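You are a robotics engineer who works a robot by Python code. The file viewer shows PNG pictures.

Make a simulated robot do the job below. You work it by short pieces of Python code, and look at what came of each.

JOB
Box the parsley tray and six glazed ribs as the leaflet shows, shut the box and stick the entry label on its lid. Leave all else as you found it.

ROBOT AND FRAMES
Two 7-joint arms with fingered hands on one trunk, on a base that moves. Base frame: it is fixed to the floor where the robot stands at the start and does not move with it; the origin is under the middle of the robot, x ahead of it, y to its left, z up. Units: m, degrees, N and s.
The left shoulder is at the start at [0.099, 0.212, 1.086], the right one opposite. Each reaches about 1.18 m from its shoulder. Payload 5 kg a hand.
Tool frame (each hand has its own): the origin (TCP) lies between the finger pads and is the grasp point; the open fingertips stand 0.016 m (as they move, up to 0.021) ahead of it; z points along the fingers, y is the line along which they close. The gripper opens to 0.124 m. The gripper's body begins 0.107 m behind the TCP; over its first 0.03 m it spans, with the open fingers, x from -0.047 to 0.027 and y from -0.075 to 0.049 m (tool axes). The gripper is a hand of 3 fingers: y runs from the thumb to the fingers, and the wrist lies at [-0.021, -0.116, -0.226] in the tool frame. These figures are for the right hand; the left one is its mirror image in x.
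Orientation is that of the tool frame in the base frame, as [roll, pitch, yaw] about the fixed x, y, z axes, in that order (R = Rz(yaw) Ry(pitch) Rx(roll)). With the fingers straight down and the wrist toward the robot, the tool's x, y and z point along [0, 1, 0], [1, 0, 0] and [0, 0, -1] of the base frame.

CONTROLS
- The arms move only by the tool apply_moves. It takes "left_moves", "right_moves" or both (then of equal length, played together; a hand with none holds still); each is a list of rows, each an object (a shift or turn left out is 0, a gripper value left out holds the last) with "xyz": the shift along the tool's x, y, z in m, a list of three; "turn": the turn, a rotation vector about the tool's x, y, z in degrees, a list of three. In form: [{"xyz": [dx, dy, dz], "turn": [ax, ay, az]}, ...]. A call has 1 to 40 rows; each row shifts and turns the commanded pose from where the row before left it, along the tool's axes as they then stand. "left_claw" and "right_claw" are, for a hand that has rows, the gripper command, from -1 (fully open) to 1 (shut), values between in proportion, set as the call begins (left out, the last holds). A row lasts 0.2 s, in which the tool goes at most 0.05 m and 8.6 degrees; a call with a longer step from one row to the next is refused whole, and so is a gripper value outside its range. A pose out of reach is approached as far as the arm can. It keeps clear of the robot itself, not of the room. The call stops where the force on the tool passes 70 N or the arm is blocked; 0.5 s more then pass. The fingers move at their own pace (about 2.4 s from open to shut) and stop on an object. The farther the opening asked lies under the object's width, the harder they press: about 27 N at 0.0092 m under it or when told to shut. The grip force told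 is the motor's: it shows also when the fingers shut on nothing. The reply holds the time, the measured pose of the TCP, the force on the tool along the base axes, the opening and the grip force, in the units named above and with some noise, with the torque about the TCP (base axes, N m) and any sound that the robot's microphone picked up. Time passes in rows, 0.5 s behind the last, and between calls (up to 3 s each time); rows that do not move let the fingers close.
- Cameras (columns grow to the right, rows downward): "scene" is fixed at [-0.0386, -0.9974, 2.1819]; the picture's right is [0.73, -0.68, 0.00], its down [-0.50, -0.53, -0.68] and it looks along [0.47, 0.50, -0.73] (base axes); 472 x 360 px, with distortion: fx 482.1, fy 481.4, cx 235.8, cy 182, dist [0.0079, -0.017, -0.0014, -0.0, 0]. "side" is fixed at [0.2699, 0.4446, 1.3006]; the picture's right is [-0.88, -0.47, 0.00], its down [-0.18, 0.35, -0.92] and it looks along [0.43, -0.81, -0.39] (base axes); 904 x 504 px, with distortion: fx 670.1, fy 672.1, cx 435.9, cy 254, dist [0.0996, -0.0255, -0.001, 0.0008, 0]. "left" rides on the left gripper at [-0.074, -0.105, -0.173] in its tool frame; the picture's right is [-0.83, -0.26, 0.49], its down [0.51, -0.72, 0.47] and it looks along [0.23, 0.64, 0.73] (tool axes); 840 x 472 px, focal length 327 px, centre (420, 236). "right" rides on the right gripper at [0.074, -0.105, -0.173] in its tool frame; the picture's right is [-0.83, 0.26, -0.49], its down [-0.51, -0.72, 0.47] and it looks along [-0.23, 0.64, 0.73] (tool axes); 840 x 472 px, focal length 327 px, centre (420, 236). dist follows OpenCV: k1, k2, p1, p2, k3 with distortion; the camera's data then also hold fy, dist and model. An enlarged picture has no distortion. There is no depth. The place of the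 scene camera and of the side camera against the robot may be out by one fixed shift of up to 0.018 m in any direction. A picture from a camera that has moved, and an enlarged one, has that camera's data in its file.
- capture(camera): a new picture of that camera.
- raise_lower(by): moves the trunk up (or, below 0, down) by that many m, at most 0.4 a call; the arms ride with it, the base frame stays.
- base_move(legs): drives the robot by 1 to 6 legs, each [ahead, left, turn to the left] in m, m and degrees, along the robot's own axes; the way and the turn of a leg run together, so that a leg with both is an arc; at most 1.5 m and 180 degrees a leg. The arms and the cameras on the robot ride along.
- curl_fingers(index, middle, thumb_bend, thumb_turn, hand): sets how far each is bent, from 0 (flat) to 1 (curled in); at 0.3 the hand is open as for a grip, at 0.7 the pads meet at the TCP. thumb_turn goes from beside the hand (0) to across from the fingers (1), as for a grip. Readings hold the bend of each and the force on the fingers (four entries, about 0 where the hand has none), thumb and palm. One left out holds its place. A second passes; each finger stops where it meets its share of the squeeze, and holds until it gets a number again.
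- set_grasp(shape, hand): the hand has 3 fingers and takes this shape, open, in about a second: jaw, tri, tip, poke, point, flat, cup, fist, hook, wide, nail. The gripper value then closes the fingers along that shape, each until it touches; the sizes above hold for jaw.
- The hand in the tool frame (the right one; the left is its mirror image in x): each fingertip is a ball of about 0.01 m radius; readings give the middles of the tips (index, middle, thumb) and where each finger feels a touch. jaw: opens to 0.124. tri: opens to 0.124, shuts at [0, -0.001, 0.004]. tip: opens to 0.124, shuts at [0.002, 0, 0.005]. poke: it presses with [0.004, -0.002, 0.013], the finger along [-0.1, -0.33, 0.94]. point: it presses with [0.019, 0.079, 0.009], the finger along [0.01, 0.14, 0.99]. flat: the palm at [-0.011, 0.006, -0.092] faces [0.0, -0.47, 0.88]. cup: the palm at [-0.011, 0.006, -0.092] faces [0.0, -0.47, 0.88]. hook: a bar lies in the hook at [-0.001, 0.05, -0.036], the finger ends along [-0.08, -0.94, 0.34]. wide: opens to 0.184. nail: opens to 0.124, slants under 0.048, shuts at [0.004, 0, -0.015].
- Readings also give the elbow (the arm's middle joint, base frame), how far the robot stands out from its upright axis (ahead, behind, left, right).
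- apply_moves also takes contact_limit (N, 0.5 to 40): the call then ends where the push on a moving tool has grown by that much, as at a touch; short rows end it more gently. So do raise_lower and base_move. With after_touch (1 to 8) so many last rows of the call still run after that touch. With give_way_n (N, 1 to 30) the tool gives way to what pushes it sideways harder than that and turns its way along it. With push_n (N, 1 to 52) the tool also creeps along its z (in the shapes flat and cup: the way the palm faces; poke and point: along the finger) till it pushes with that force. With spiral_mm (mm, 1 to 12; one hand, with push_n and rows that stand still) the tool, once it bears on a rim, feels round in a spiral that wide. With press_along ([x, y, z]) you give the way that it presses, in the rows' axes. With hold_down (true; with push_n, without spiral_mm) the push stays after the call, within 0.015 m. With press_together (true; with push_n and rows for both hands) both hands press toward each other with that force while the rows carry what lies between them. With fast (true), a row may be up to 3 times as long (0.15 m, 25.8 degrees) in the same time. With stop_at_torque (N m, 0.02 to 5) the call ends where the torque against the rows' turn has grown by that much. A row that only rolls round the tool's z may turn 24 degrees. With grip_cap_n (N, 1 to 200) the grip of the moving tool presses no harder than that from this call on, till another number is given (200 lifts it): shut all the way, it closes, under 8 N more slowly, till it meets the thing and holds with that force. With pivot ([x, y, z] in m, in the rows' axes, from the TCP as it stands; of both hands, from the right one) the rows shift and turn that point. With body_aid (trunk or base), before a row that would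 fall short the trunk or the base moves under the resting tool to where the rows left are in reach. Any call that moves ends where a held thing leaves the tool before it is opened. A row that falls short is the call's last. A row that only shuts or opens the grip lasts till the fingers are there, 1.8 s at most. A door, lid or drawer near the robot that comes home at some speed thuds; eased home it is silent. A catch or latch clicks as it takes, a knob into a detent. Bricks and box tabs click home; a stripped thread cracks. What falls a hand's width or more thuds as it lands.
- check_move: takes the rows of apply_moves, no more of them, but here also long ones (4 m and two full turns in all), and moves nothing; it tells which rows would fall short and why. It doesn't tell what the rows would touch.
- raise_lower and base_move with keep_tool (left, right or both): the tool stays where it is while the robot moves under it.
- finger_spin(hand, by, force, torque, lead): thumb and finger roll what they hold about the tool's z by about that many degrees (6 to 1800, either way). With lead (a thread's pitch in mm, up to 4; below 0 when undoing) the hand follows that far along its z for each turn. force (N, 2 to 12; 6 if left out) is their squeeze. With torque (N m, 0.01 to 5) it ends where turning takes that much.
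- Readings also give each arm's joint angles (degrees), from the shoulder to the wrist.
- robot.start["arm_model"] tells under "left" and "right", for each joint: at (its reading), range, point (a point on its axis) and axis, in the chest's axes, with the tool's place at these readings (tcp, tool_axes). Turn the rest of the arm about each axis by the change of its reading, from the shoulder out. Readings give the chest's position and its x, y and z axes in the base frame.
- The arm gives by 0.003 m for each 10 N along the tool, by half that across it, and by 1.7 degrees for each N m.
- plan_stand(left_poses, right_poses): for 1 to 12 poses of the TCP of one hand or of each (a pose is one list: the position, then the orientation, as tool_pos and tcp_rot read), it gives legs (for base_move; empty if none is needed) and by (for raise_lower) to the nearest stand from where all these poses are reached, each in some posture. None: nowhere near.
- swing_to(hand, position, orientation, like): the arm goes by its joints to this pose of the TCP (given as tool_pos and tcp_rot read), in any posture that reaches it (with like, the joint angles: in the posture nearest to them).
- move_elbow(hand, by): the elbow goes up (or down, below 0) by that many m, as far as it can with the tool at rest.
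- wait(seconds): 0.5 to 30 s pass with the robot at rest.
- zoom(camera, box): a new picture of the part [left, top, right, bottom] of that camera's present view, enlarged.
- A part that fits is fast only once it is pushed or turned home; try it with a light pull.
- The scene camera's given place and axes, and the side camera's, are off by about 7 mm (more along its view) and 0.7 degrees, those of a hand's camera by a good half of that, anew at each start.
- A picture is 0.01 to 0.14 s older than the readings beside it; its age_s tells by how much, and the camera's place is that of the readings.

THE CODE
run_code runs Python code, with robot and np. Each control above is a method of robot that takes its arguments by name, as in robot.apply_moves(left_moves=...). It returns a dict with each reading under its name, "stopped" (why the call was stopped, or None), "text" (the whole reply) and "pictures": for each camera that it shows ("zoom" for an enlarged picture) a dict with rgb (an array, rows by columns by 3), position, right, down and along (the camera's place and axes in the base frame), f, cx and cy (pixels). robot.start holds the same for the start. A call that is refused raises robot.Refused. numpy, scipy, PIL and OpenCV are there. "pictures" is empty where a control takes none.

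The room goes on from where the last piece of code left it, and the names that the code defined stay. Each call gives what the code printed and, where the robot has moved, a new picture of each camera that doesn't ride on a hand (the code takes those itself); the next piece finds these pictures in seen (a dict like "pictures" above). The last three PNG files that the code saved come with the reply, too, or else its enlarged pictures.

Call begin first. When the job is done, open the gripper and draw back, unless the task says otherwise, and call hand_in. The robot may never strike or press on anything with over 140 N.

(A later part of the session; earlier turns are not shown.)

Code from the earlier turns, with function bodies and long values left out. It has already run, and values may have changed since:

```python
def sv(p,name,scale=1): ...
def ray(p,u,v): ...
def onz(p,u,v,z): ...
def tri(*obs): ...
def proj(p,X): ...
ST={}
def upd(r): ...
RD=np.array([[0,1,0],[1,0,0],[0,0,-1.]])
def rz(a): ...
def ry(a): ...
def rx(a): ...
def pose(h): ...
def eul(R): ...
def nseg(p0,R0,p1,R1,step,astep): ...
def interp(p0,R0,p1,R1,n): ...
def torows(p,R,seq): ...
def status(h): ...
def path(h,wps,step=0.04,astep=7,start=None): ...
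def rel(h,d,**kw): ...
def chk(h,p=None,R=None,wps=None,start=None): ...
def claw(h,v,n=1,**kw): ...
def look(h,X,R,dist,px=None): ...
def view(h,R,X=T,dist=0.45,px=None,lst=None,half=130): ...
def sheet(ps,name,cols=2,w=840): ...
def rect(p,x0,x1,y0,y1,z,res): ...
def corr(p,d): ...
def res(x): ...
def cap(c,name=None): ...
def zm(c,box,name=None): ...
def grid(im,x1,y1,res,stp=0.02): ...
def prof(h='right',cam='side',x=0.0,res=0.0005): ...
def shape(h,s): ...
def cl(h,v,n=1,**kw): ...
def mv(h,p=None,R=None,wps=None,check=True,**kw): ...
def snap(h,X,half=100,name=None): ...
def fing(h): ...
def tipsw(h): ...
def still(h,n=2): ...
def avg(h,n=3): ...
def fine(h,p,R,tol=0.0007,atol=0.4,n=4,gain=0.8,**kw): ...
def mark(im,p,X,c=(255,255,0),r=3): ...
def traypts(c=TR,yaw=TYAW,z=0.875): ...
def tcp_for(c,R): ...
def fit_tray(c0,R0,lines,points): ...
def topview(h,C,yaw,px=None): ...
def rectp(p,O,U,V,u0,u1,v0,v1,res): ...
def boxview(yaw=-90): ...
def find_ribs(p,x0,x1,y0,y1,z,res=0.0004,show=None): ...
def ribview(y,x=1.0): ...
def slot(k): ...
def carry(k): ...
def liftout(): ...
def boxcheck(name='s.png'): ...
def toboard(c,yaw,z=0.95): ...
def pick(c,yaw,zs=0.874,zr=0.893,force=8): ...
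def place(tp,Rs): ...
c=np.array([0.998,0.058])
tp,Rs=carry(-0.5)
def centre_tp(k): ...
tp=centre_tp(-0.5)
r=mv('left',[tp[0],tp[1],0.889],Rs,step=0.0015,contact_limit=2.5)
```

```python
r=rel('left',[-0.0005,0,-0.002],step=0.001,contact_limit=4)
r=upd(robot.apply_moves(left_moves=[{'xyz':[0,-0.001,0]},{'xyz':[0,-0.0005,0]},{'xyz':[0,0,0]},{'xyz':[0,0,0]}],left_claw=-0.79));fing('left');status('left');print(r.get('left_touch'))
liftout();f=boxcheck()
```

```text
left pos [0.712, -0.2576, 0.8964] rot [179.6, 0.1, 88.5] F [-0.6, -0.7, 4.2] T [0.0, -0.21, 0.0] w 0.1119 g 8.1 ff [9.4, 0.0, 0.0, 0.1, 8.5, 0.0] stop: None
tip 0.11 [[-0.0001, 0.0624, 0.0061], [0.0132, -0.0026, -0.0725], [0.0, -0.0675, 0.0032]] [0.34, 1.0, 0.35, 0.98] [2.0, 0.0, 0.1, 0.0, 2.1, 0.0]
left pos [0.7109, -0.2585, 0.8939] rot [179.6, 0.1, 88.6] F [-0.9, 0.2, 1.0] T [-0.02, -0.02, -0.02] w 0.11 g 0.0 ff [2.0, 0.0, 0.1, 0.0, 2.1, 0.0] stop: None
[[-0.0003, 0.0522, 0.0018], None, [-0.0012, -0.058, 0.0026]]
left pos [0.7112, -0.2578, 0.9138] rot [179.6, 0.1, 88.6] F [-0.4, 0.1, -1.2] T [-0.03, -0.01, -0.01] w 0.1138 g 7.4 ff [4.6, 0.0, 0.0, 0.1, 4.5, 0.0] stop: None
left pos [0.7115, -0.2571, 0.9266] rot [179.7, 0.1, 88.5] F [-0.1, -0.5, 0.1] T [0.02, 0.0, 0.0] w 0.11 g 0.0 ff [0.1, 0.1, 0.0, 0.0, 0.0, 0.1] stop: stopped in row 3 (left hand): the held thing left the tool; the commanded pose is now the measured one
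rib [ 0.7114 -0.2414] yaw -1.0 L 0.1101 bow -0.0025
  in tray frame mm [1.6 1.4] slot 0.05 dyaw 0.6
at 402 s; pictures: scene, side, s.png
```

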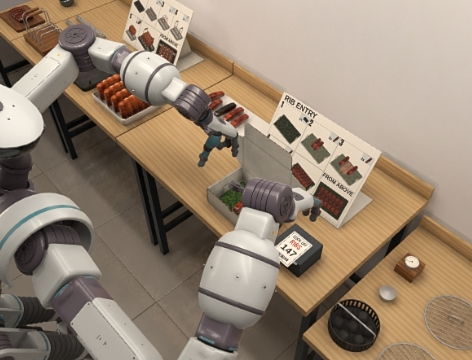

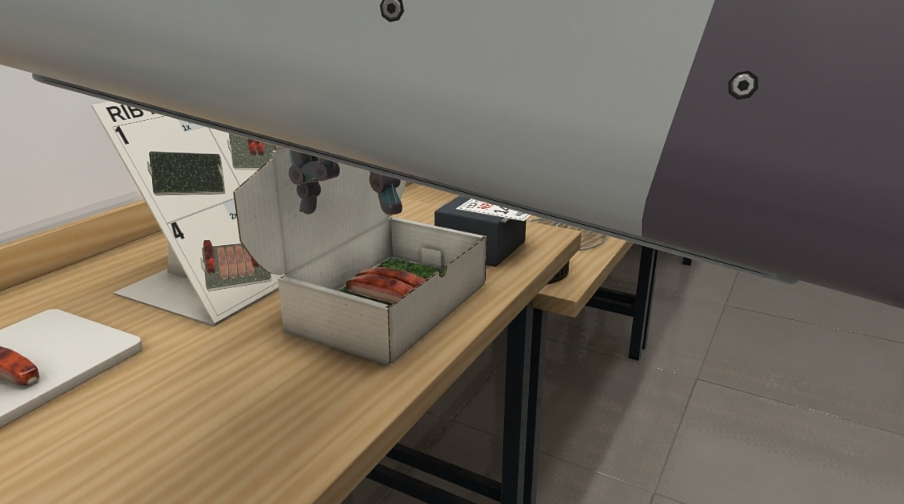

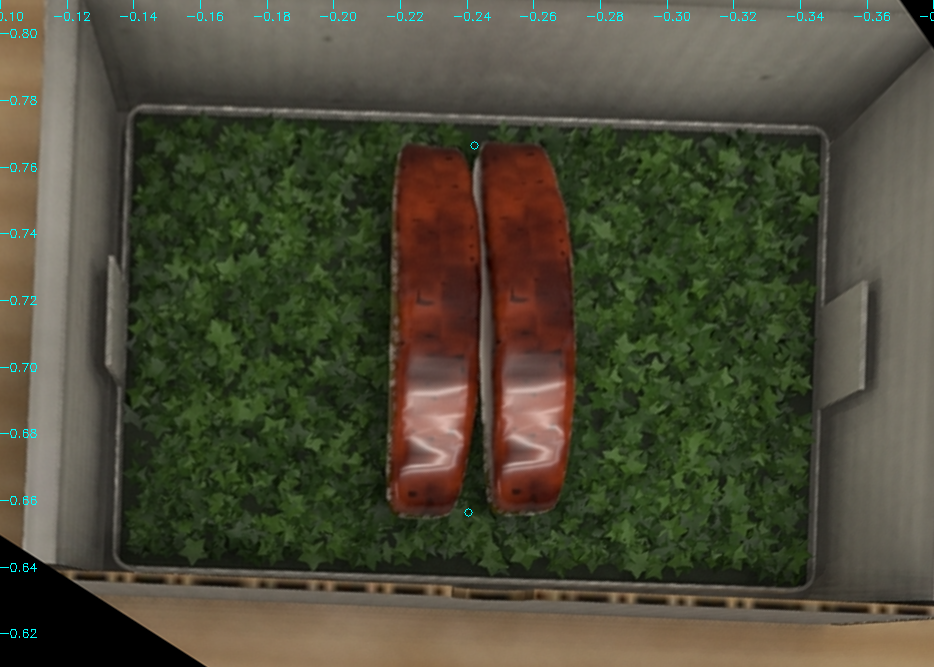

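```python
def release():
    for v in(-0.80,-0.83,-0.86,-0.89):
        r=cl('left',v,4);r=still('left',2);fing('left');t=r.get('left_touch');print(v,t)
        inner=False
        if t:
            if t[0] is not None and t[0][1]<0.06:inner=True
            if t[2] is not None and t[2][1]>-0.065:inner=True
        if not inner:return
    raise RuntimeError('not released')
def place(k,Rs):
    tp=centre_tp(k)
    fine('left',tp+[-0.001,0,-0.006],Rs,gain=0.7,n=2)
    for dz in(-0.03,-0.058):
        tp=centre_tp(k)
        r=mv('left',tp+[0,0,dz],Rs,step=0.004,contact_limit=2.5,quiet=True)
        assert not r['stopped'],'touched early'
        tp=centre_tp(k)
        fine('left',tp+[0,0,dz-0.001],Rs,gain=0.6,n=3)
    r=mv('left',[tp[0],tp[1],0.889],Rs,step=0.002,contact_limit=2.5);fing('left')
    assert pose('left')[0][2]<0.8965,'too high'
    release();liftout()
c=np.array([0.9905,0.1025])
toboard(c,3.0);pick(c,3.0)
tp,Rs=carry(1.5);place(1.5,Rs);f=boxcheck()
```

```text
fine err mm [-0.4 -0.9  0.2] deg 0.36 F [-0.4, -0.2, 1.1]
rib [0.9903 0.1041] yaw 3.1 L 0.1083 bow -0.0002
fine err mm [0.3824 0.3219 0.9   ] deg 0.10 F [0.1, -0.2, 0.1]
fine err mm [-0.0176  0.1219  0.9   ] deg 0.52 F [-0.1, 0.9, 0.6]
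tip 0.1052 [[-0.0007, 0.0608, 0.0053], [0.0114, -0.0048, -0.0692], [0.0001, -0.0649, 0.0041]] [0.36, 1.0, 0.35, 0.98] [9.1, 0.1, 0.0, 0.0, 9.0, 0.0]
[[0.0008, 0.0536, 0.0046], None, [-0.0018, -0.0573, 0.0036]]
left pos [0.7084, -0.1965, 0.9642] rot [-179.9, -0.1, 88.4] F [-0.3, 0.7, -0.7] T [0.01, 0.0, 0.02] w 0.103 g 7.9 ff [8.3, 0.0, 0.0, 0.1, 8.3, 0.0] stop: None
fine err mm [-0.4876  0.268   0.5   ] deg 0.14 F [0.1, 0.2, -1.9]
fine err mm [-0.0876  0.518   1.    ] deg 0.14 F [0.3, 0.3, -0.9]
fine err mm [-0.1876  1.318  -1.1   ] deg 0.50 F [-0.2, -0.2, -0.2]
fine err mm [-0.9876 -1.232   0.    ] deg 0.14 F [-0.7, 0.4, -0.8]
left pos [0.7135, -0.1954, 0.8947] rot [-179.9, 0.1, 88.4] F [-0.8, 0.0, 0.1] T [-0.02, 0.02, 0.01] w 0.1064 g 7.8 ff [8.2, 0.0, 0.0, 0.0, 8.0, 0.1] stop: stopped in row 8 (left hand): the force on the tool changed by as much as was asked; the commanded pose now lies on the row's line, as far along as the tool got
tip 0.1064 [[-0.0001, 0.0616, 0.0051], [0.012, -0.0031, -0.0716], [-0.0009, -0.0644, 0.004]] [0.36, 1.0, 0.35, 0.98] [8.2, 0.0, 0.0, 0.0, 8.0, 0.1]
tip 0.1084 [[-0.0004, 0.0642, 0.0052], [0.012, -0.0031, -0.0716], [0.0004, -0.067, 0.0035]] [0.34, 1.0, 0.35, 0.98] [0.1, 0.0, 0.0, 0.0, 0.1, 0.1]
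-0.8 None
left pos [0.7126, -0.1961, 0.9132] rot [-179.9, 0.1, 88.4] F [0.2, -0.3, -0.1] T [0.02, 0.02, 0.03] w 0.1093 g 0.1 ff [0.6, 0.0, 0.1, 0.0, 0.0, 0.0] stop: None
rib [ 0.7115 -0.2412] yaw -1.1 L 0.1101 bow -0.0029
rib [ 0.7121 -0.1972] yaw -1.4 L 0.1093 bow -0.0018
  in tray frame mm [1.6 1.7] slot 0.05 dyaw 0.5
  in tray frame mm [ 1.1 45.7] slot 1.49 dyaw 0.2
at 451 s; pictures: scene, side, l.png, s2.png, s.png
```

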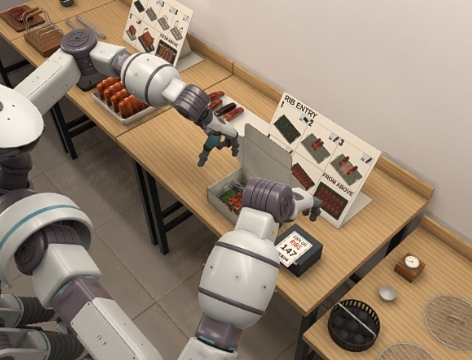

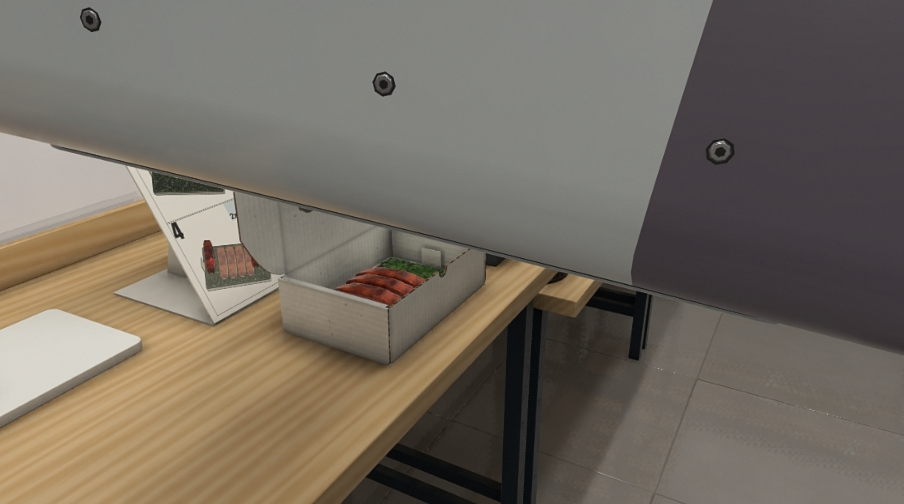

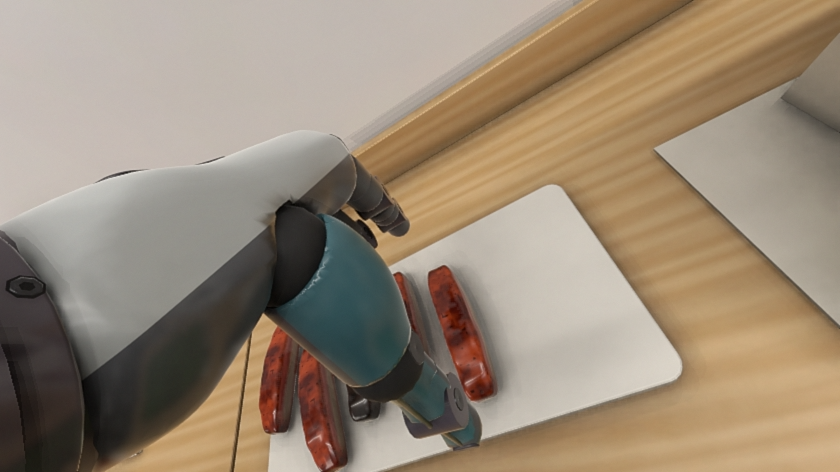

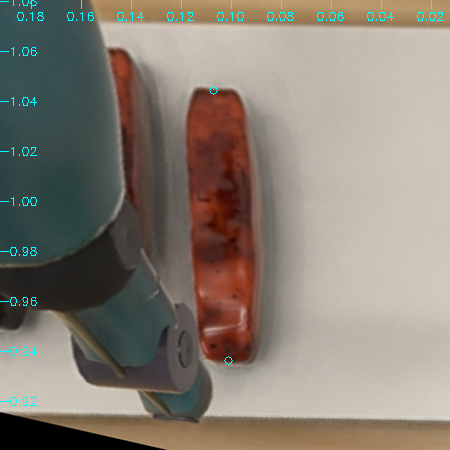

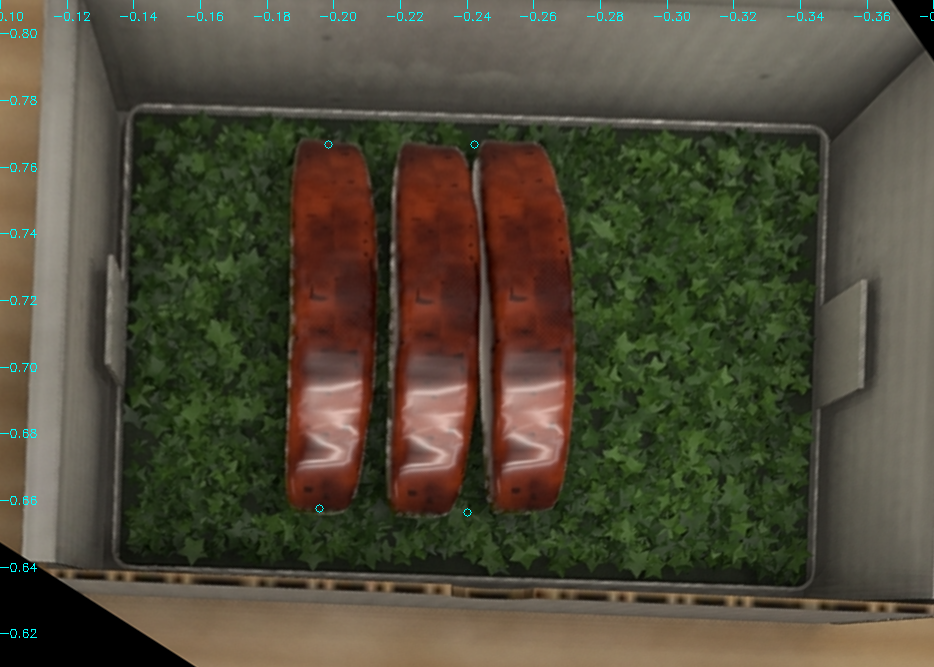

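```python
TC=np.array([0.7093,-0.2415]);TY=-1.8;BX=np.array([0.7074,-0.2407]);BYAW=-2.3
c=np.array([1.0075,0.1505])
toboard(c,1.0);pick(c,1.0)
tp,Rs=carry(-1.5);place(-1.5,Rs);f=boxcheck()
```

```text
fine err mm [-0.7 -0.3 -2. ] deg 0.32 F [-0.1, 0.2, -0.7]
rib [1.0073 0.1497] yaw 1.0 L 0.1084 bow -0.0002
fine err mm [ 0.1602 -1.3489  0.7   ] deg 0.32 F [0.8, -0.7, 0.2]
fine err mm [-0.4398  0.3511  1.9   ] deg 0.40 F [0.3, -0.2, 0.5]
tip 0.1084 [[0.0003, 0.0644, 0.0049], [0.0115, -0.0047, -0.0684], [0.0002, -0.0639, 0.0038]] [0.34, 1.0, 0.35, 0.98] [7.4, 0.0, 0.0, 0.1, 7.4, 0.0]
[[-0.0003, 0.0562, 0.005], None, [-0.0011, -0.0553, 0.0051]]
left pos [0.7, -0.2868, 0.9614] rot [180.0, -0.4, 88.3] F [-0.4, 0.0, -0.6] T [0.01, 0.03, 0.0] w 0.1084 g 8.2 ff [7.2, 0.1, 0.1, 0.1, 7.3, 0.0] stop: None
fine err mm [ 0.1308 -0.4227  0.4   ] deg 0.30 F [-0.5, 0.2, -0.7]
fine err mm [-0.2192  0.6273  0.3   ] deg 0.00 F [0.6, -0.2, -0.6]
fine err mm [-1.0692 -0.7227 -0.3   ] deg 0.00 F [0.7, -0.4, -1.9]
fine err mm [-0.4192 -0.2227  1.4   ] deg 0.00 F [0.2, 0.4, -1.1]
left pos [0.7044, -0.2887, 0.8946] rot [-179.9, 0.0, 88.2] F [0.8, 0.9, 0.5] T [0.01, 0.03, -0.01] w 0.1069 g 8.5 ff [7.4, 0.0, 0.0, 0.0, 7.8, 0.0] stop: stopped in row 8 (left hand): the force on the tool changed by as much as was asked; the commanded pose now lies on the row's line, as far along as the tool got
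tip 0.1069 [[-0.001, 0.0642, 0.0056], [0.0117, -0.0032, -0.0714], [-0.0017, -0.0627, 0.0046]] [0.34, 1.0, 0.36, 0.98] [7.4, 0.0, 0.0, 0.0, 7.8, 0.0]
tip 0.1123 [[-0.0005, 0.0673, 0.0049], [0.0117, -0.0032, -0.0714], [0.0, -0.0652, 0.0041]] [0.32, 1.0, 0.35, 0.98] [0.3, 0.0, 0.0, 0.1, 1.1, 0.0]
-0.8 [None, None, [-0.0039, -0.0677, 0.0028]]
left pos [0.7051, -0.2873, 0.9136] rot [-180.0, 0.0, 88.2] F [0.2, -0.9, 0.2] T [-0.01, 0.0, 0.0] w 0.1094 g 0.1 ff [0.0, 0.0, 0.0, 0.0, 0.0, 0.0] stop: None
rib [ 0.7034 -0.2865] yaw -2.4 L 0.1085 bow -0.0023
rib [ 0.7087 -0.2409] yaw -0.9 L 0.1095 bow -0.0027
rib [ 0.7095 -0.1968] yaw -1.5 L 0.1086 bow -0.0018
  in tray frame mm [ -4.5 -45.1] slot -1.47 dyaw -0.6
  in tray frame mm [-0.6  0.5] slot 0.02 dyaw 0.9
  in tray frame mm [-1.2 44.7] slot 1.46 dyaw 0.3
at 498 s; pictures: scene, side, l.png, s2.png, s.png
```

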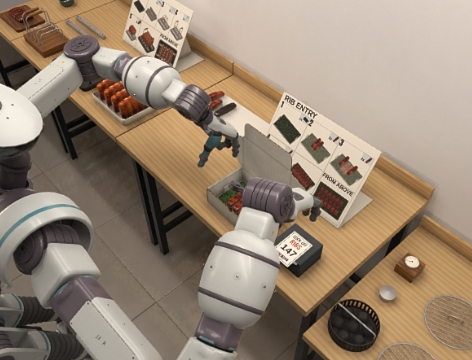

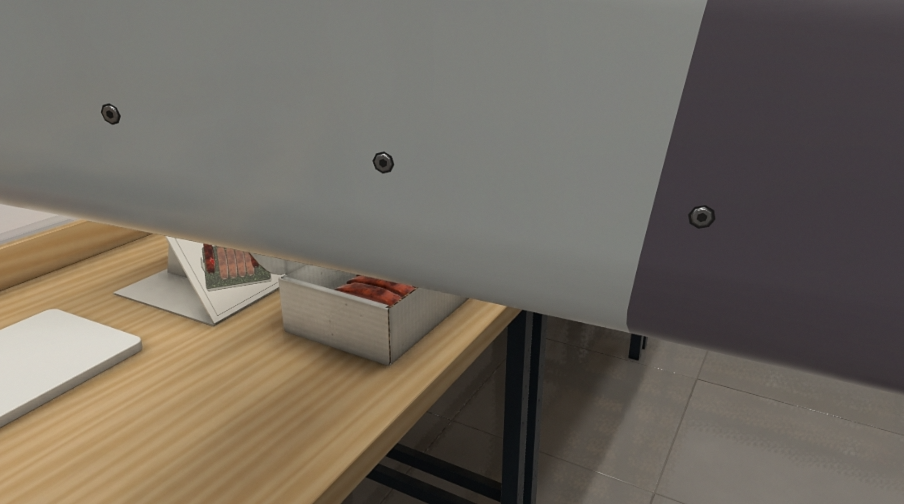

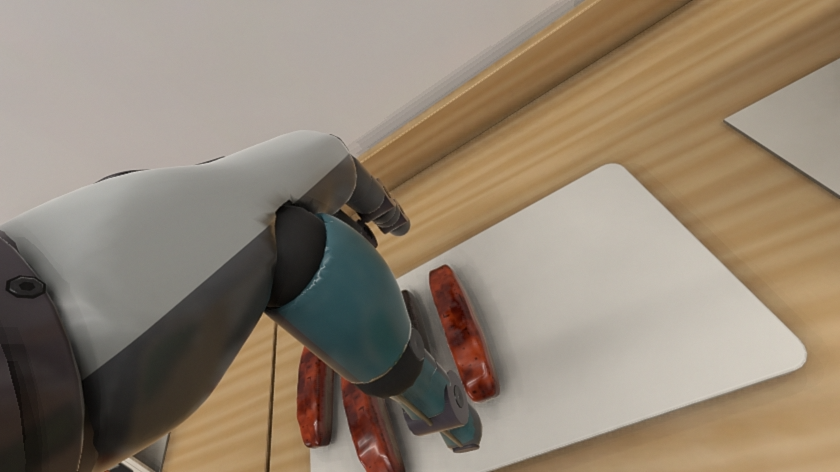

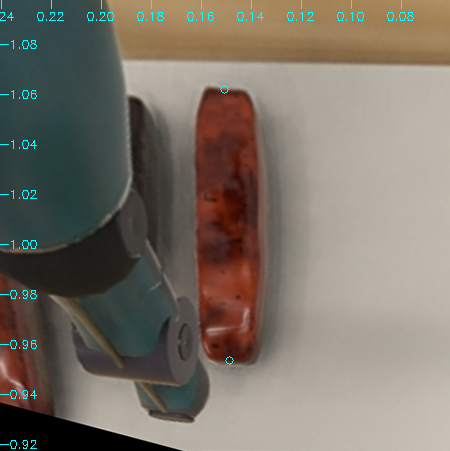

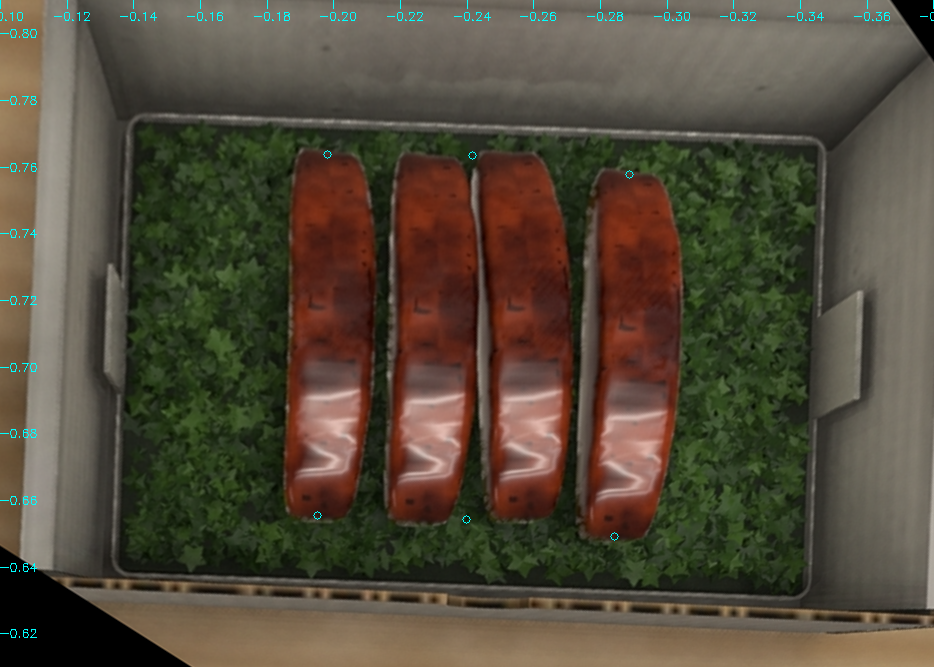

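```python
mv('left',wps=[([0.69,0.04,1.05],RD),([0.85,0.12,1.02],None),([0.97,0.09,0.96],RD)],claw=-1)
for a in(-110,-90,-70,70,90,110):
    c=robot.check_move(left_moves=path('left',[([0.97,0.085,0.95],rz(a)@RD),([0.97,0.085,0.889],rz(a)@RD)],0.1,15));print(a,c['text'].split('\n')[0])
print(ST['left_joint angles'],ST['left_elbow'])
```

```text
left pos [0.97, 0.0879, 0.9574] rot [180.0, -0.2, 89.9] F [-0.5, -0.3, -0.2] T [0.03, 0.0, -0.01] w 0.1167 g 0.1 ff [0.0, 0.0, 0.1, 0.0, 0.0, 0.0] stop: None
-110 left hand would fall short: row 7, 8, 9 (row 7: the arm is stretched; short by 0.001 m and 5.0 degrees; the last pose is in reach with the trunk moved by -0.25 m; with body_aid the robot looks for a place from which the rows are in reach)
-90 left hand would fall short: row 7 (row 7: the arm is stretched; short by 0.02 m and 0.0 degrees; the last pose is in reach with the trunk moved by -0.05 m; with body_aid the robot looks for a place from which the rows are in reach)
-70 every row is in reach
70 every row is in reach
90 every row is in reach
110 left hand would fall short: row 8, 9 (row 8: the arm is stretched; short by 0.002 m and 14.0 degrees; the last pose is in reach with the trunk moved by -0.2 m; with body_aid the robot looks for a place from which the rows are in reach)
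[116.9, 26.5, -94.6, 71.4, 61.5, -60.3, 53.8] [0.5194, 0.3935, 1.2199]
at 506 s; pictures: scene, side
```

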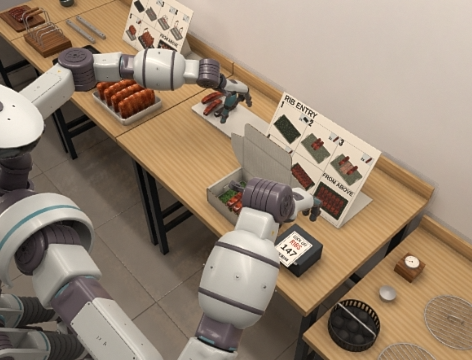

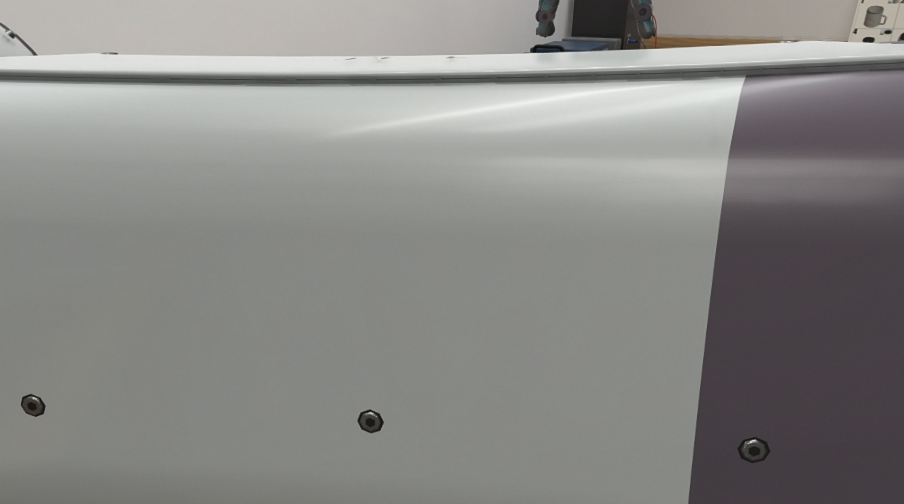

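```python
for x in(0.94,):
  for a in(-90,-85,90,95):
    c=robot.check_move(left_moves=path('left',[([x,0.08,0.93],rz(a)@RD),([x,0.08,0.889],rz(a)@RD)],0.1,15));print(x,a,c['text'].split('\n')[0])
c=np.array([0.979,0.2405]);R=rz(9.4)@RD
mv('left',[*c,0.95],R);fine('left',[*c,0.95],R,tol=0.0012,n=2)
f=cap('left','l.png');find_ribs(f,c[0]-0.09,c[0]+0.09,c[1]-0.09,c[1]+0.09,0.893,show='s2.png')
```

```text
0.94 -90 every row is in reach
0.94 -85 every row is in reach
0.94 90 every row is in reach
0.94 95 every row is in reach
left pos [0.9837, 0.2443, 0.9494] rot [-179.9, 0.1, 99.2] F [0.0, -1.0, -0.1] T [-0.02, -0.03, 0.0] w 0.1167 g 0.0 ff [0.1, 0.0, 0.0, 0.0, 0.1, 0.1] stop: None
fine err mm [ 1.1 -0.1  0.4] deg 0.47 F [0.2, 0.1, 0.3]
rib [0.9802 0.2429] yaw 10.2 L 0.1096 bow 0.0027
at 513 s; pictures: scene, side, l.png, s2.png
```

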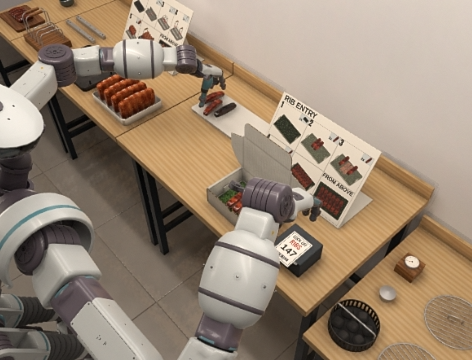

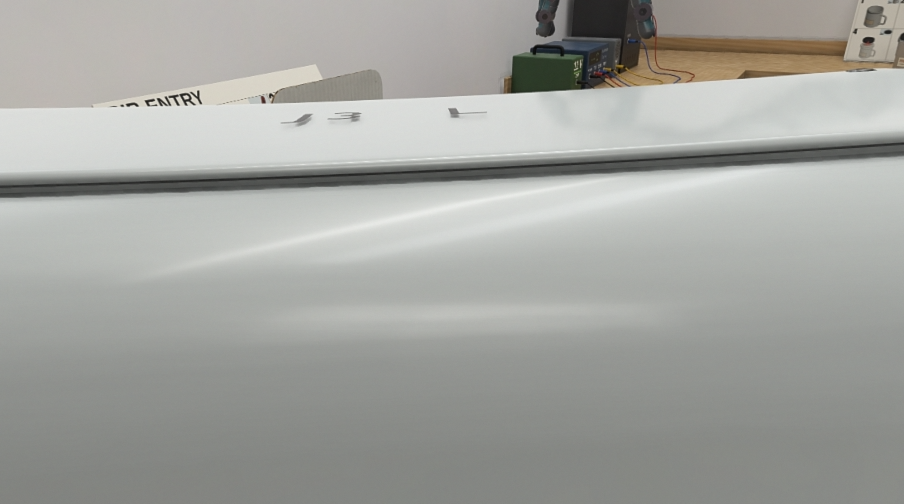

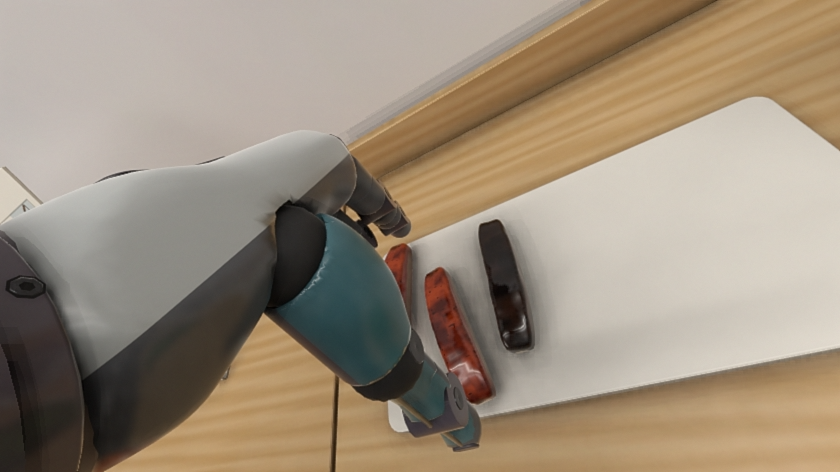

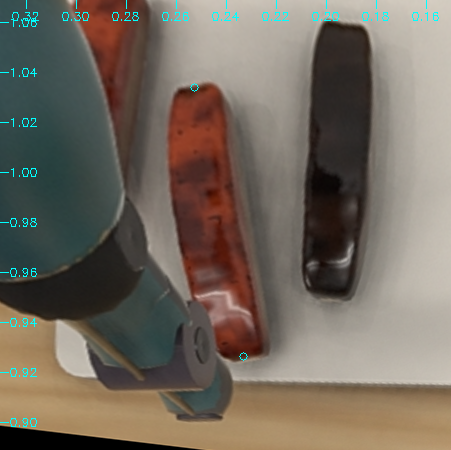

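```python
def crosswise():
    p,R=pose('left');Rq=rz(-87)@RD
    mv('left',p+[0,0,0.02],R,step=0.005,quiet=True)
    mv('left',wps=[([p[0],p[1],0.945],None),([0.94,0.12,0.945],RD),([0.94,0.08,0.93],Rq),([0.94,0.08,0.90],Rq)],step=0.02,astep=6,quiet=True)
    fine('left',[0.94,0.08,0.90],Rq,n=2)
    mv('left',[0.94,0.08,0.886],Rq,step=0.002,contact_limit=2.5)
    assert pose('left')[0][2]<0.893
    r=cl('left',-1,4);fing('left');print(r.get('left_touch'))
    p,R=pose('left')
    mv('left',p+[0,0,0.05],R,step=0.008,quiet=True)
    R2=rz(93)@RD
    mv('left',wps=[([0.94,0.08,0.95],RD),([0.94,0.08,0.95],R2)],quiet=True)
    fine('left',[0.94,0.08,0.95],R2,tol=0.0012,n=2)
    f=cap('left','l.png');find_ribs(f,0.85,1.03,-0.01,0.17,0.893,show='s2.png')
pick(np.array([0.980,0.2425]),10.0)
crosswise()
```

```text
rib [0.9803 0.2429] yaw 10.2 L 0.1096 bow 0.0027
fine err mm [ 0.3119 -0.488   0.8   ] deg 0.15 F [-0.4, 0.2, 0.1]
fine err mm [-0.3881 -0.388  -0.3   ] deg 0.24 F [-1.1, -0.3, 0.8]
tip 0.1129 [[-0.0004, 0.0621, 0.0066], [0.0118, -0.0038, -0.0701], [0.0005, -0.0657, 0.0036]] [0.34, 1.0, 0.33, 0.98] [6.6, 0.0, 0.1, 0.0, 6.0, 0.0]
[[-0.0007, 0.0538, -0.0014], None, [-0.0001, -0.0563, 0.0039]]
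fine err mm [-0.4 -0.4  0.1] deg 0.28 F [1.1, 0.3, 0.6]
left pos [0.941, 0.0805, 0.8907] rot [180.0, -0.3, 3.3] F [0.1, 1.0, 0.1] T [0.04, -0.03, 0.01] w 0.1137 g 7.3 ff [6.4, 0.1, 0.0, 0.0, 6.2, 0.0] stop: stopped in row 7 (left hand): the force on the tool changed by as much as was asked; the commanded pose now lies on the row's line, as far along as the tool got
tip 0.1173 [[-0.0003, 0.0693, 0.004], [0.0117, -0.0036, -0.0568], [-0.0004, -0.0719, 0.002]] [0.31, 0.93, 0.33, 0.97] [0.0, 0.1, 0.0, 0.0, 0.0, 0.0]
None
fine err mm [0.7 0.2 0.1] deg 0.32 F [-0.7, 0.4, -0.7]
rib [0.9443 0.08  ] yaw 93.0 L 0.1079 bow -0.0005
at 546 s; pictures: scene, side, l.png, s2.png
```

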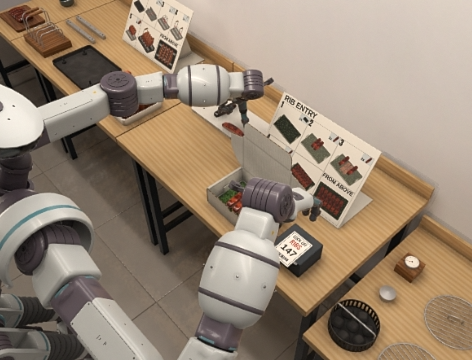

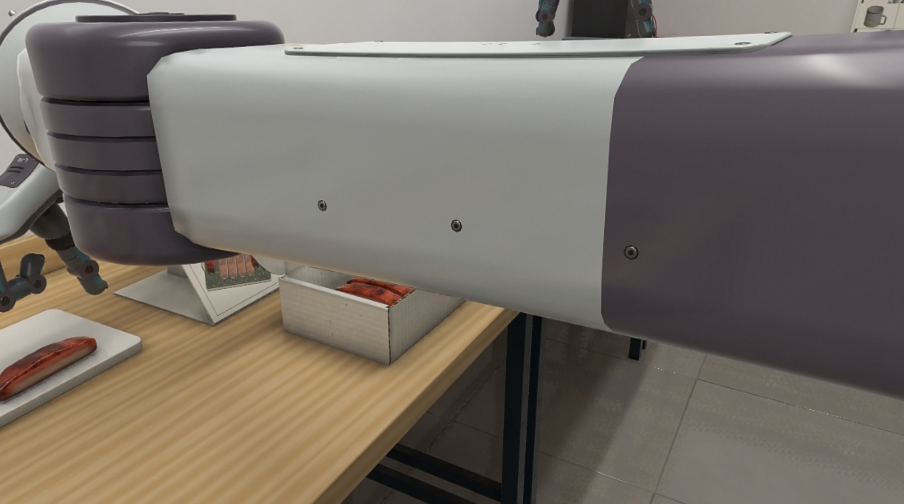

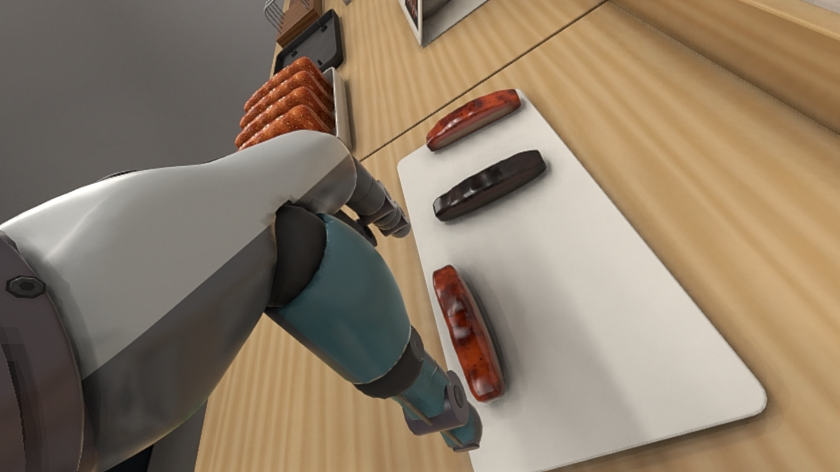

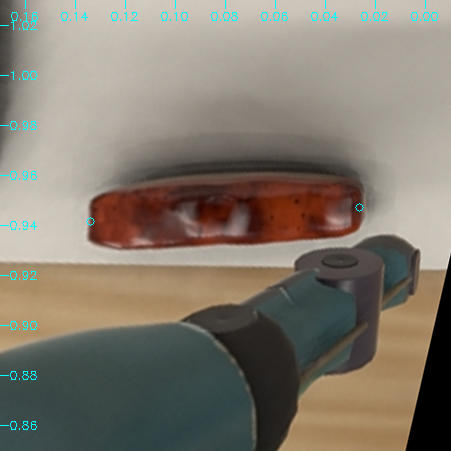

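```python
pick(np.array([0.9443,0.08]),93.0)
tp,Rs=carry(2.5)
f=cap('left','l.png')
sv(np.vstack([grid(rect(f,0.61,0.81,-0.38,-0.10,z,0.00025)[0],0.81,-0.10,0.00025) for z in (0.878,0.9385)]),'s.png')
```

```text
rib [0.9443 0.0799] yaw 93.1 L 0.1078 bow -0.0005
fine err mm [ 0.3844  2.7767 -0.5   ] deg 0.26 F [-0.1, -0.5, 0.3]
fine err mm [ 0.9844 -2.9233  0.2   ] deg 0.57 F [-0.1, 0.8, 0.4]
tip 0.1097 [[-0.001, 0.0635, 0.0043], [0.0119, -0.0041, -0.0702], [-0.0008, -0.0655, 0.0043]] [0.35, 1.0, 0.34, 0.98] [7.1, 0.0, 0.1, 0.0, 7.1, 0.0]
[[0.0001, 0.0555, 0.0059], None, [-0.0012, -0.0556, 0.0025]]
left pos [0.7046, -0.1624, 0.9648] rot [-179.8, -0.2, 87.8] F [0.0, 0.2, -0.2] T [-0.03, 0.0, 0.0] w 0.1111 g 7.7 ff [7.2, 0.0, 0.0, 0.0, 7.1, 0.1] stop: None
fine err mm [0.4511 0.2879 0.6   ] deg 0.25 F [-0.3, -0.2, -1.1]
at 569 s; pictures: scene, side, s2.png, l.png, s.png
```

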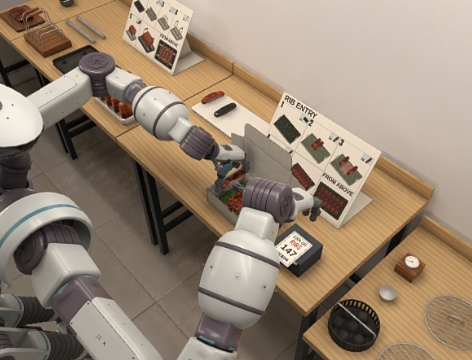

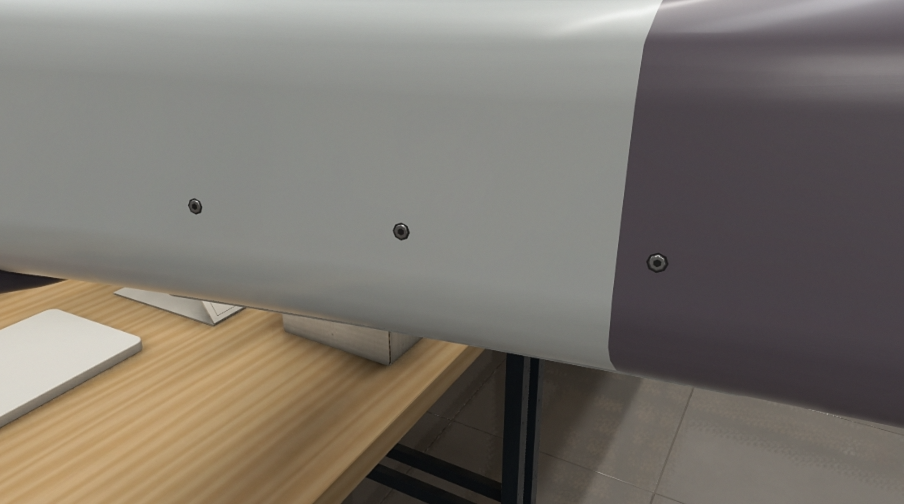

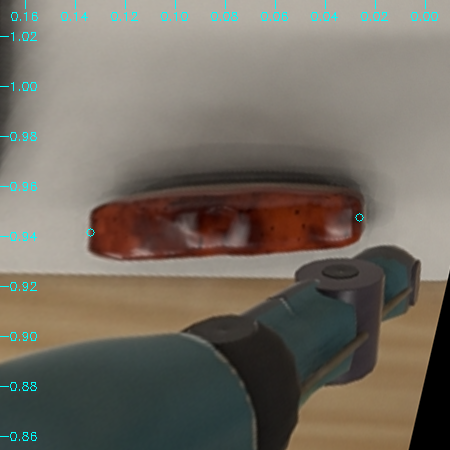

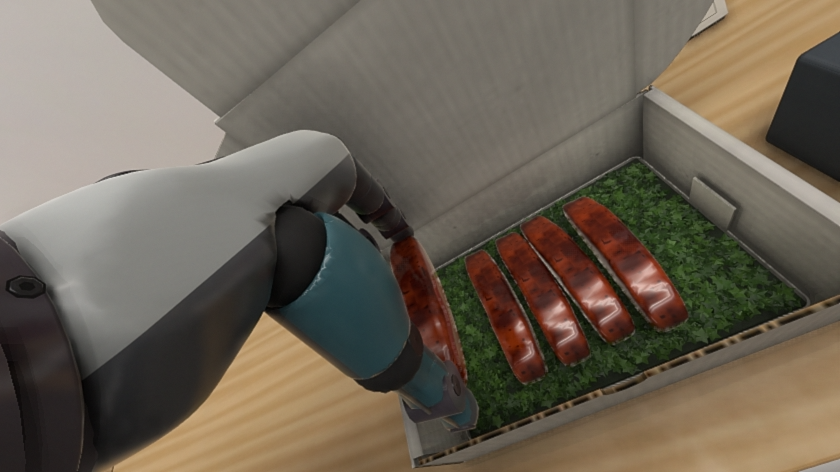

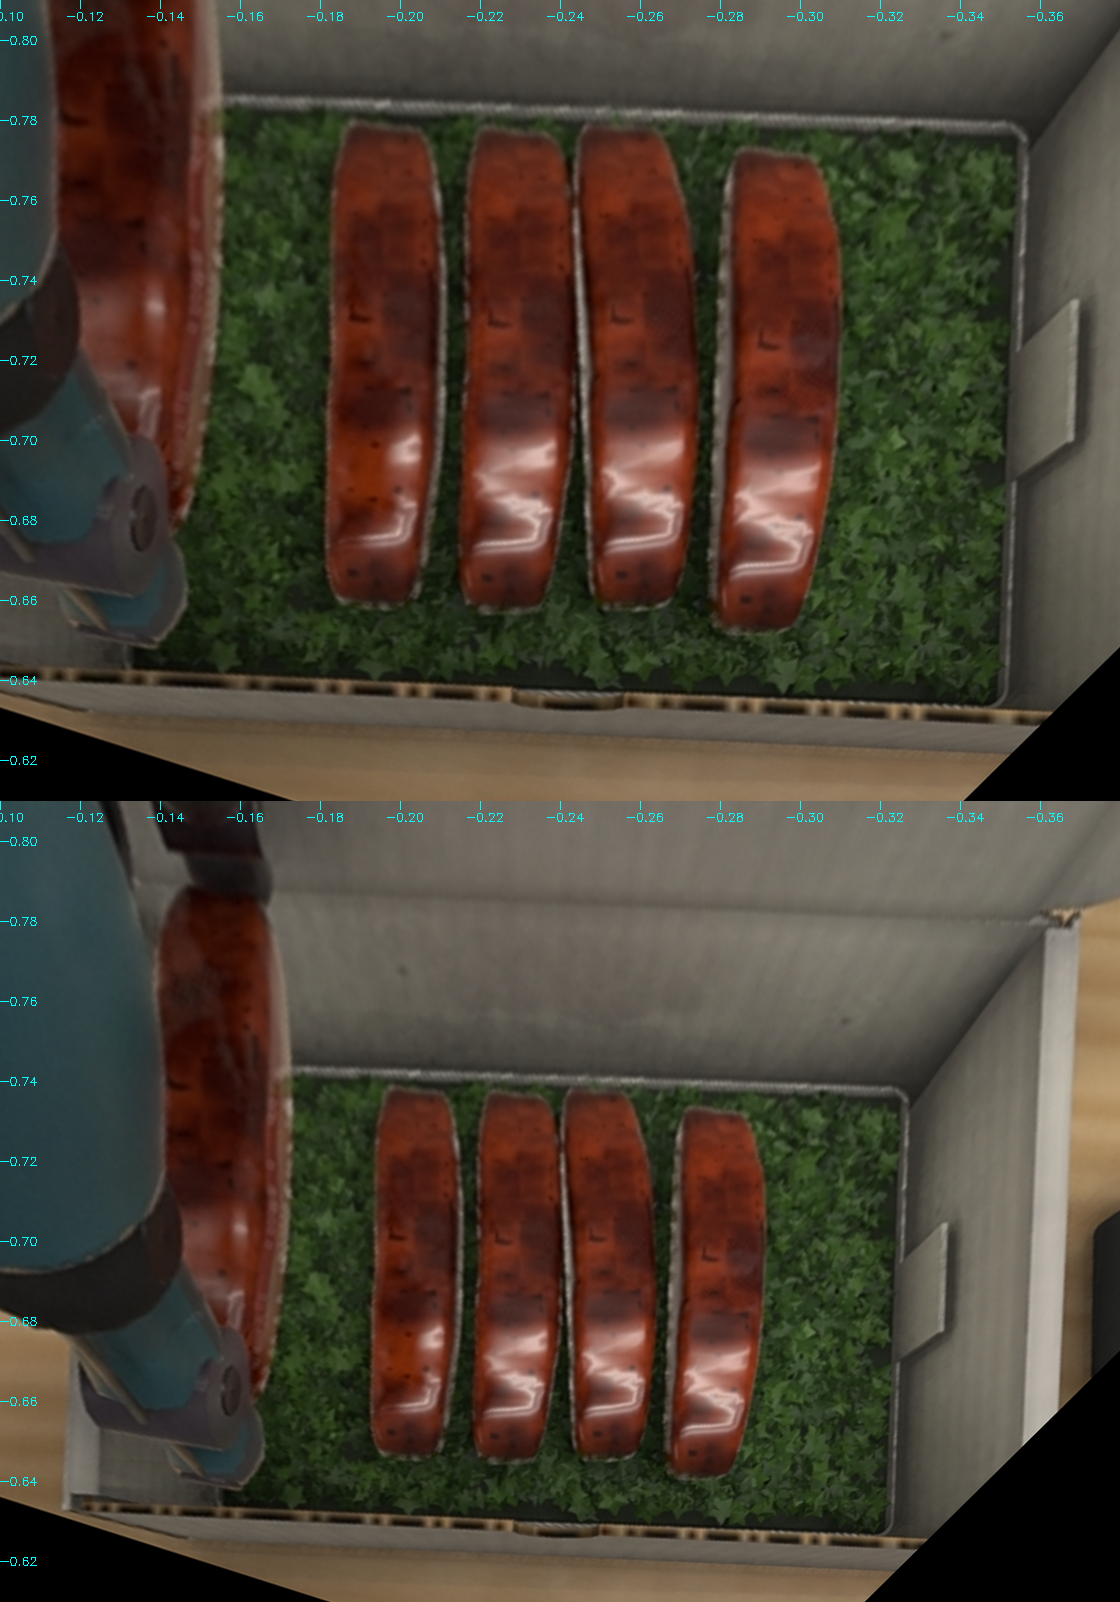

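```python
TC=np.array([0.7098,-0.2426]);TY=-1.7;BX=np.array([0.7087,-0.2422]);BYAW=-2.2
Rs=rz(TY)@RD
place(2.5,Rs);f=boxcheck()
```

```text
fine err mm [ 0.3682 -0.8662  1.7   ] deg 0.36 F [0.1, 0.8, 0.2]
fine err mm [-0.4818  0.4338  0.5   ] deg 0.46 F [0.5, 0.0, -0.9]
fine err mm [ 0.5182 -0.0662  0.5   ] deg 0.22 F [-0.2, 0.8, -0.9]
left pos [0.7131, -0.1668, 0.8957] rot [179.9, -0.1, 88.1] F [-0.5, -0.6, 0.2] T [-0.02, 0.04, -0.02] w 0.1098 g 7.9 ff [7.2, 0.0, 0.0, 0.0, 7.1, 0.0] stop: stopped in row 8 (left hand): the force on the tool changed by as much as was asked; the commanded pose now lies on the row's line, as far along as the tool got
tip 0.1098 [[-0.001, 0.0635, 0.0043], [0.0118, -0.0033, -0.0707], [-0.0007, -0.0639, 0.0044]] [0.35, 1.0, 0.34, 0.98] [7.2, 0.0, 0.0, 0.0, 7.1, 0.0]
tip 0.1112 [[-0.0004, 0.0639, 0.0047], [0.0118, -0.0033, -0.0707], [-0.001, -0.0654, 0.0044]] [0.34, 1.0, 0.33, 0.98] [1.6, 0.0, 0.0, 0.1, 1.8, 0.1]
-0.8 [[0.0001, 0.0561, 0.0045], None, [-0.0014, -0.0556, 0.0015]]
tip 0.1138 [[-0.0004, 0.0639, 0.0047], [0.0118, -0.0033, -0.0707], [-0.0009, -0.0661, 0.0035]] [0.33, 1.0, 0.32, 0.97] [1.4, 0.1, 0.0, 0.0, 1.8, 0.1]
-0.83 [[0.0002, 0.0552, 0.0023], None, [-0.0014, -0.0555, -0.0006]]
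tip 0.1121 [[0.0002, 0.0653, 0.0049], [0.0118, -0.0033, -0.0707], [-0.0007, -0.0668, 0.0045]] [0.34, 1.0, 0.33, 0.97] [0.1, 0.0, 0.0, 0.1, 0.2, 0.1]
-0.86 None
left pos [0.7113, -0.1662, 0.9133] rot [179.7, -0.2, 88.0] F [-0.3, 0.1, 0.2] T [-0.01, -0.05, 0.01] w 0.1134 g 0.0 ff [0.0, 0.0, 0.0, 0.0, 0.0, 0.1] stop: None
rib [ 0.7038 -0.2865] yaw -2.7 L 0.1084 bow -0.0027
rib [ 0.7092 -0.241 ] yaw -1.2 L 0.1093 bow -0.0029
rib [ 0.7102 -0.1971] yaw -1.7 L 0.1086 bow -0.0018
rib [ 0.7117 -0.1661] yaw -1.8 L 0.1086 bow -0.0012
  in tray frame mm [ -4.7 -44.1] slot -1.44 dyaw -1.0
  in tray frame mm [-0.6  1.6] slot 0.05 dyaw 0.5
  in tray frame mm [-1.  45.5] slot 1.48 dyaw 0.0
  in tray frame mm [-0.4 76.5] slot 2.49 dyaw -0.1
at 597 s; pictures: scene, side, s.png
```

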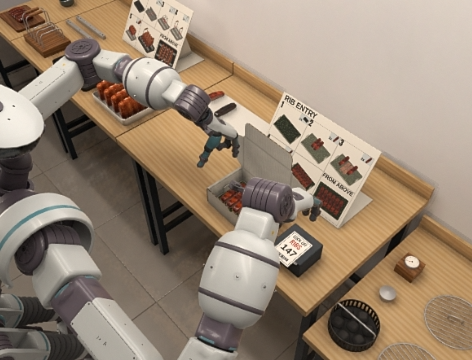

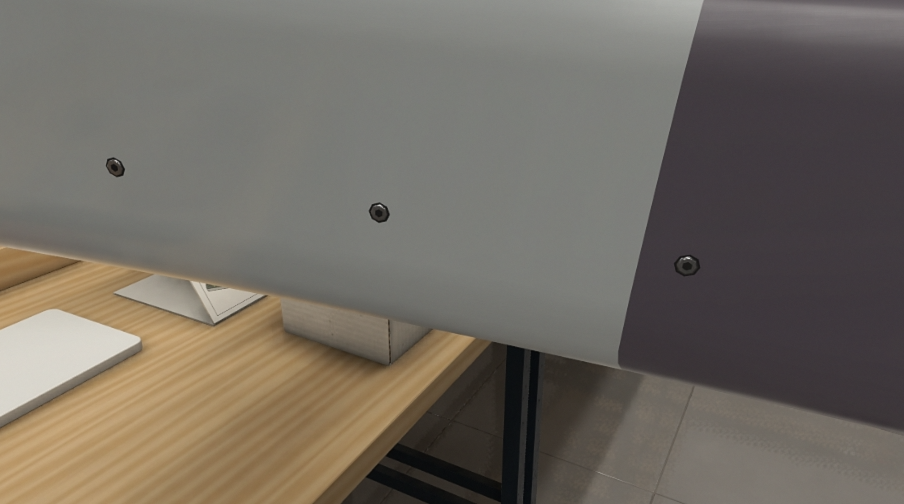

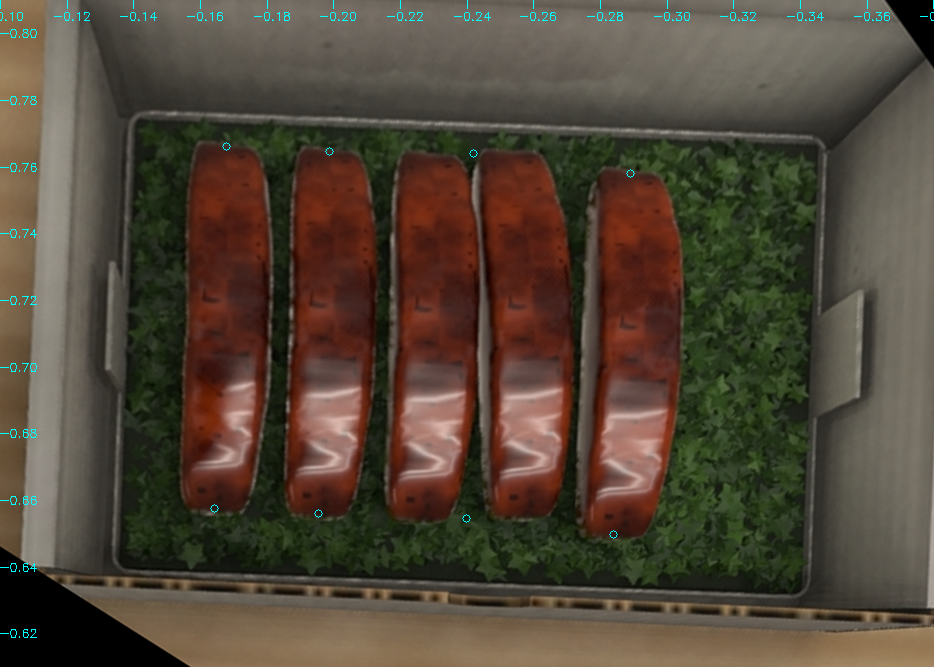

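```python
c=np.array([1.021,0.290])
toboard(c,-7.3)
f=cap('left','l.png');o=find_ribs(f,c[0]-0.09,c[0]+0.09,c[1]-0.09,c[1]+0.09,0.893,show='s2.png')
pick(c,-7.3)
crosswise()
```

```text
fine err mm [-0.3  0.1 -1. ] deg 0.30 F [-1.1, -0.6, -0.5]
rib [1.0243 0.2949] yaw -7.0 L 0.1099 bow 0.0034
rib [1.0235 0.2954] yaw -6.9 L 0.1099 bow 0.0034
Traceback (most recent call last):
  File "code65", line 5, in <module>
    pick(c,-7.3)
    ~~~~^^^^^^^^
  File "code54", line 11, in pick
    assert np.linalg.norm(rb['c']-c)<0.005 and abs(dy)<4 and rb['L']>0.104,'rib not where expected'
           ^^^^^^^^^^^^^^^^^^^^^^^^^^^^^^^^^^^^^^^^^^^^^^^^^^^^^^^^^^^^^^^
AssertionError: rib not where expected
at 605 s; pictures: scene, side, l.png, s2.png
```

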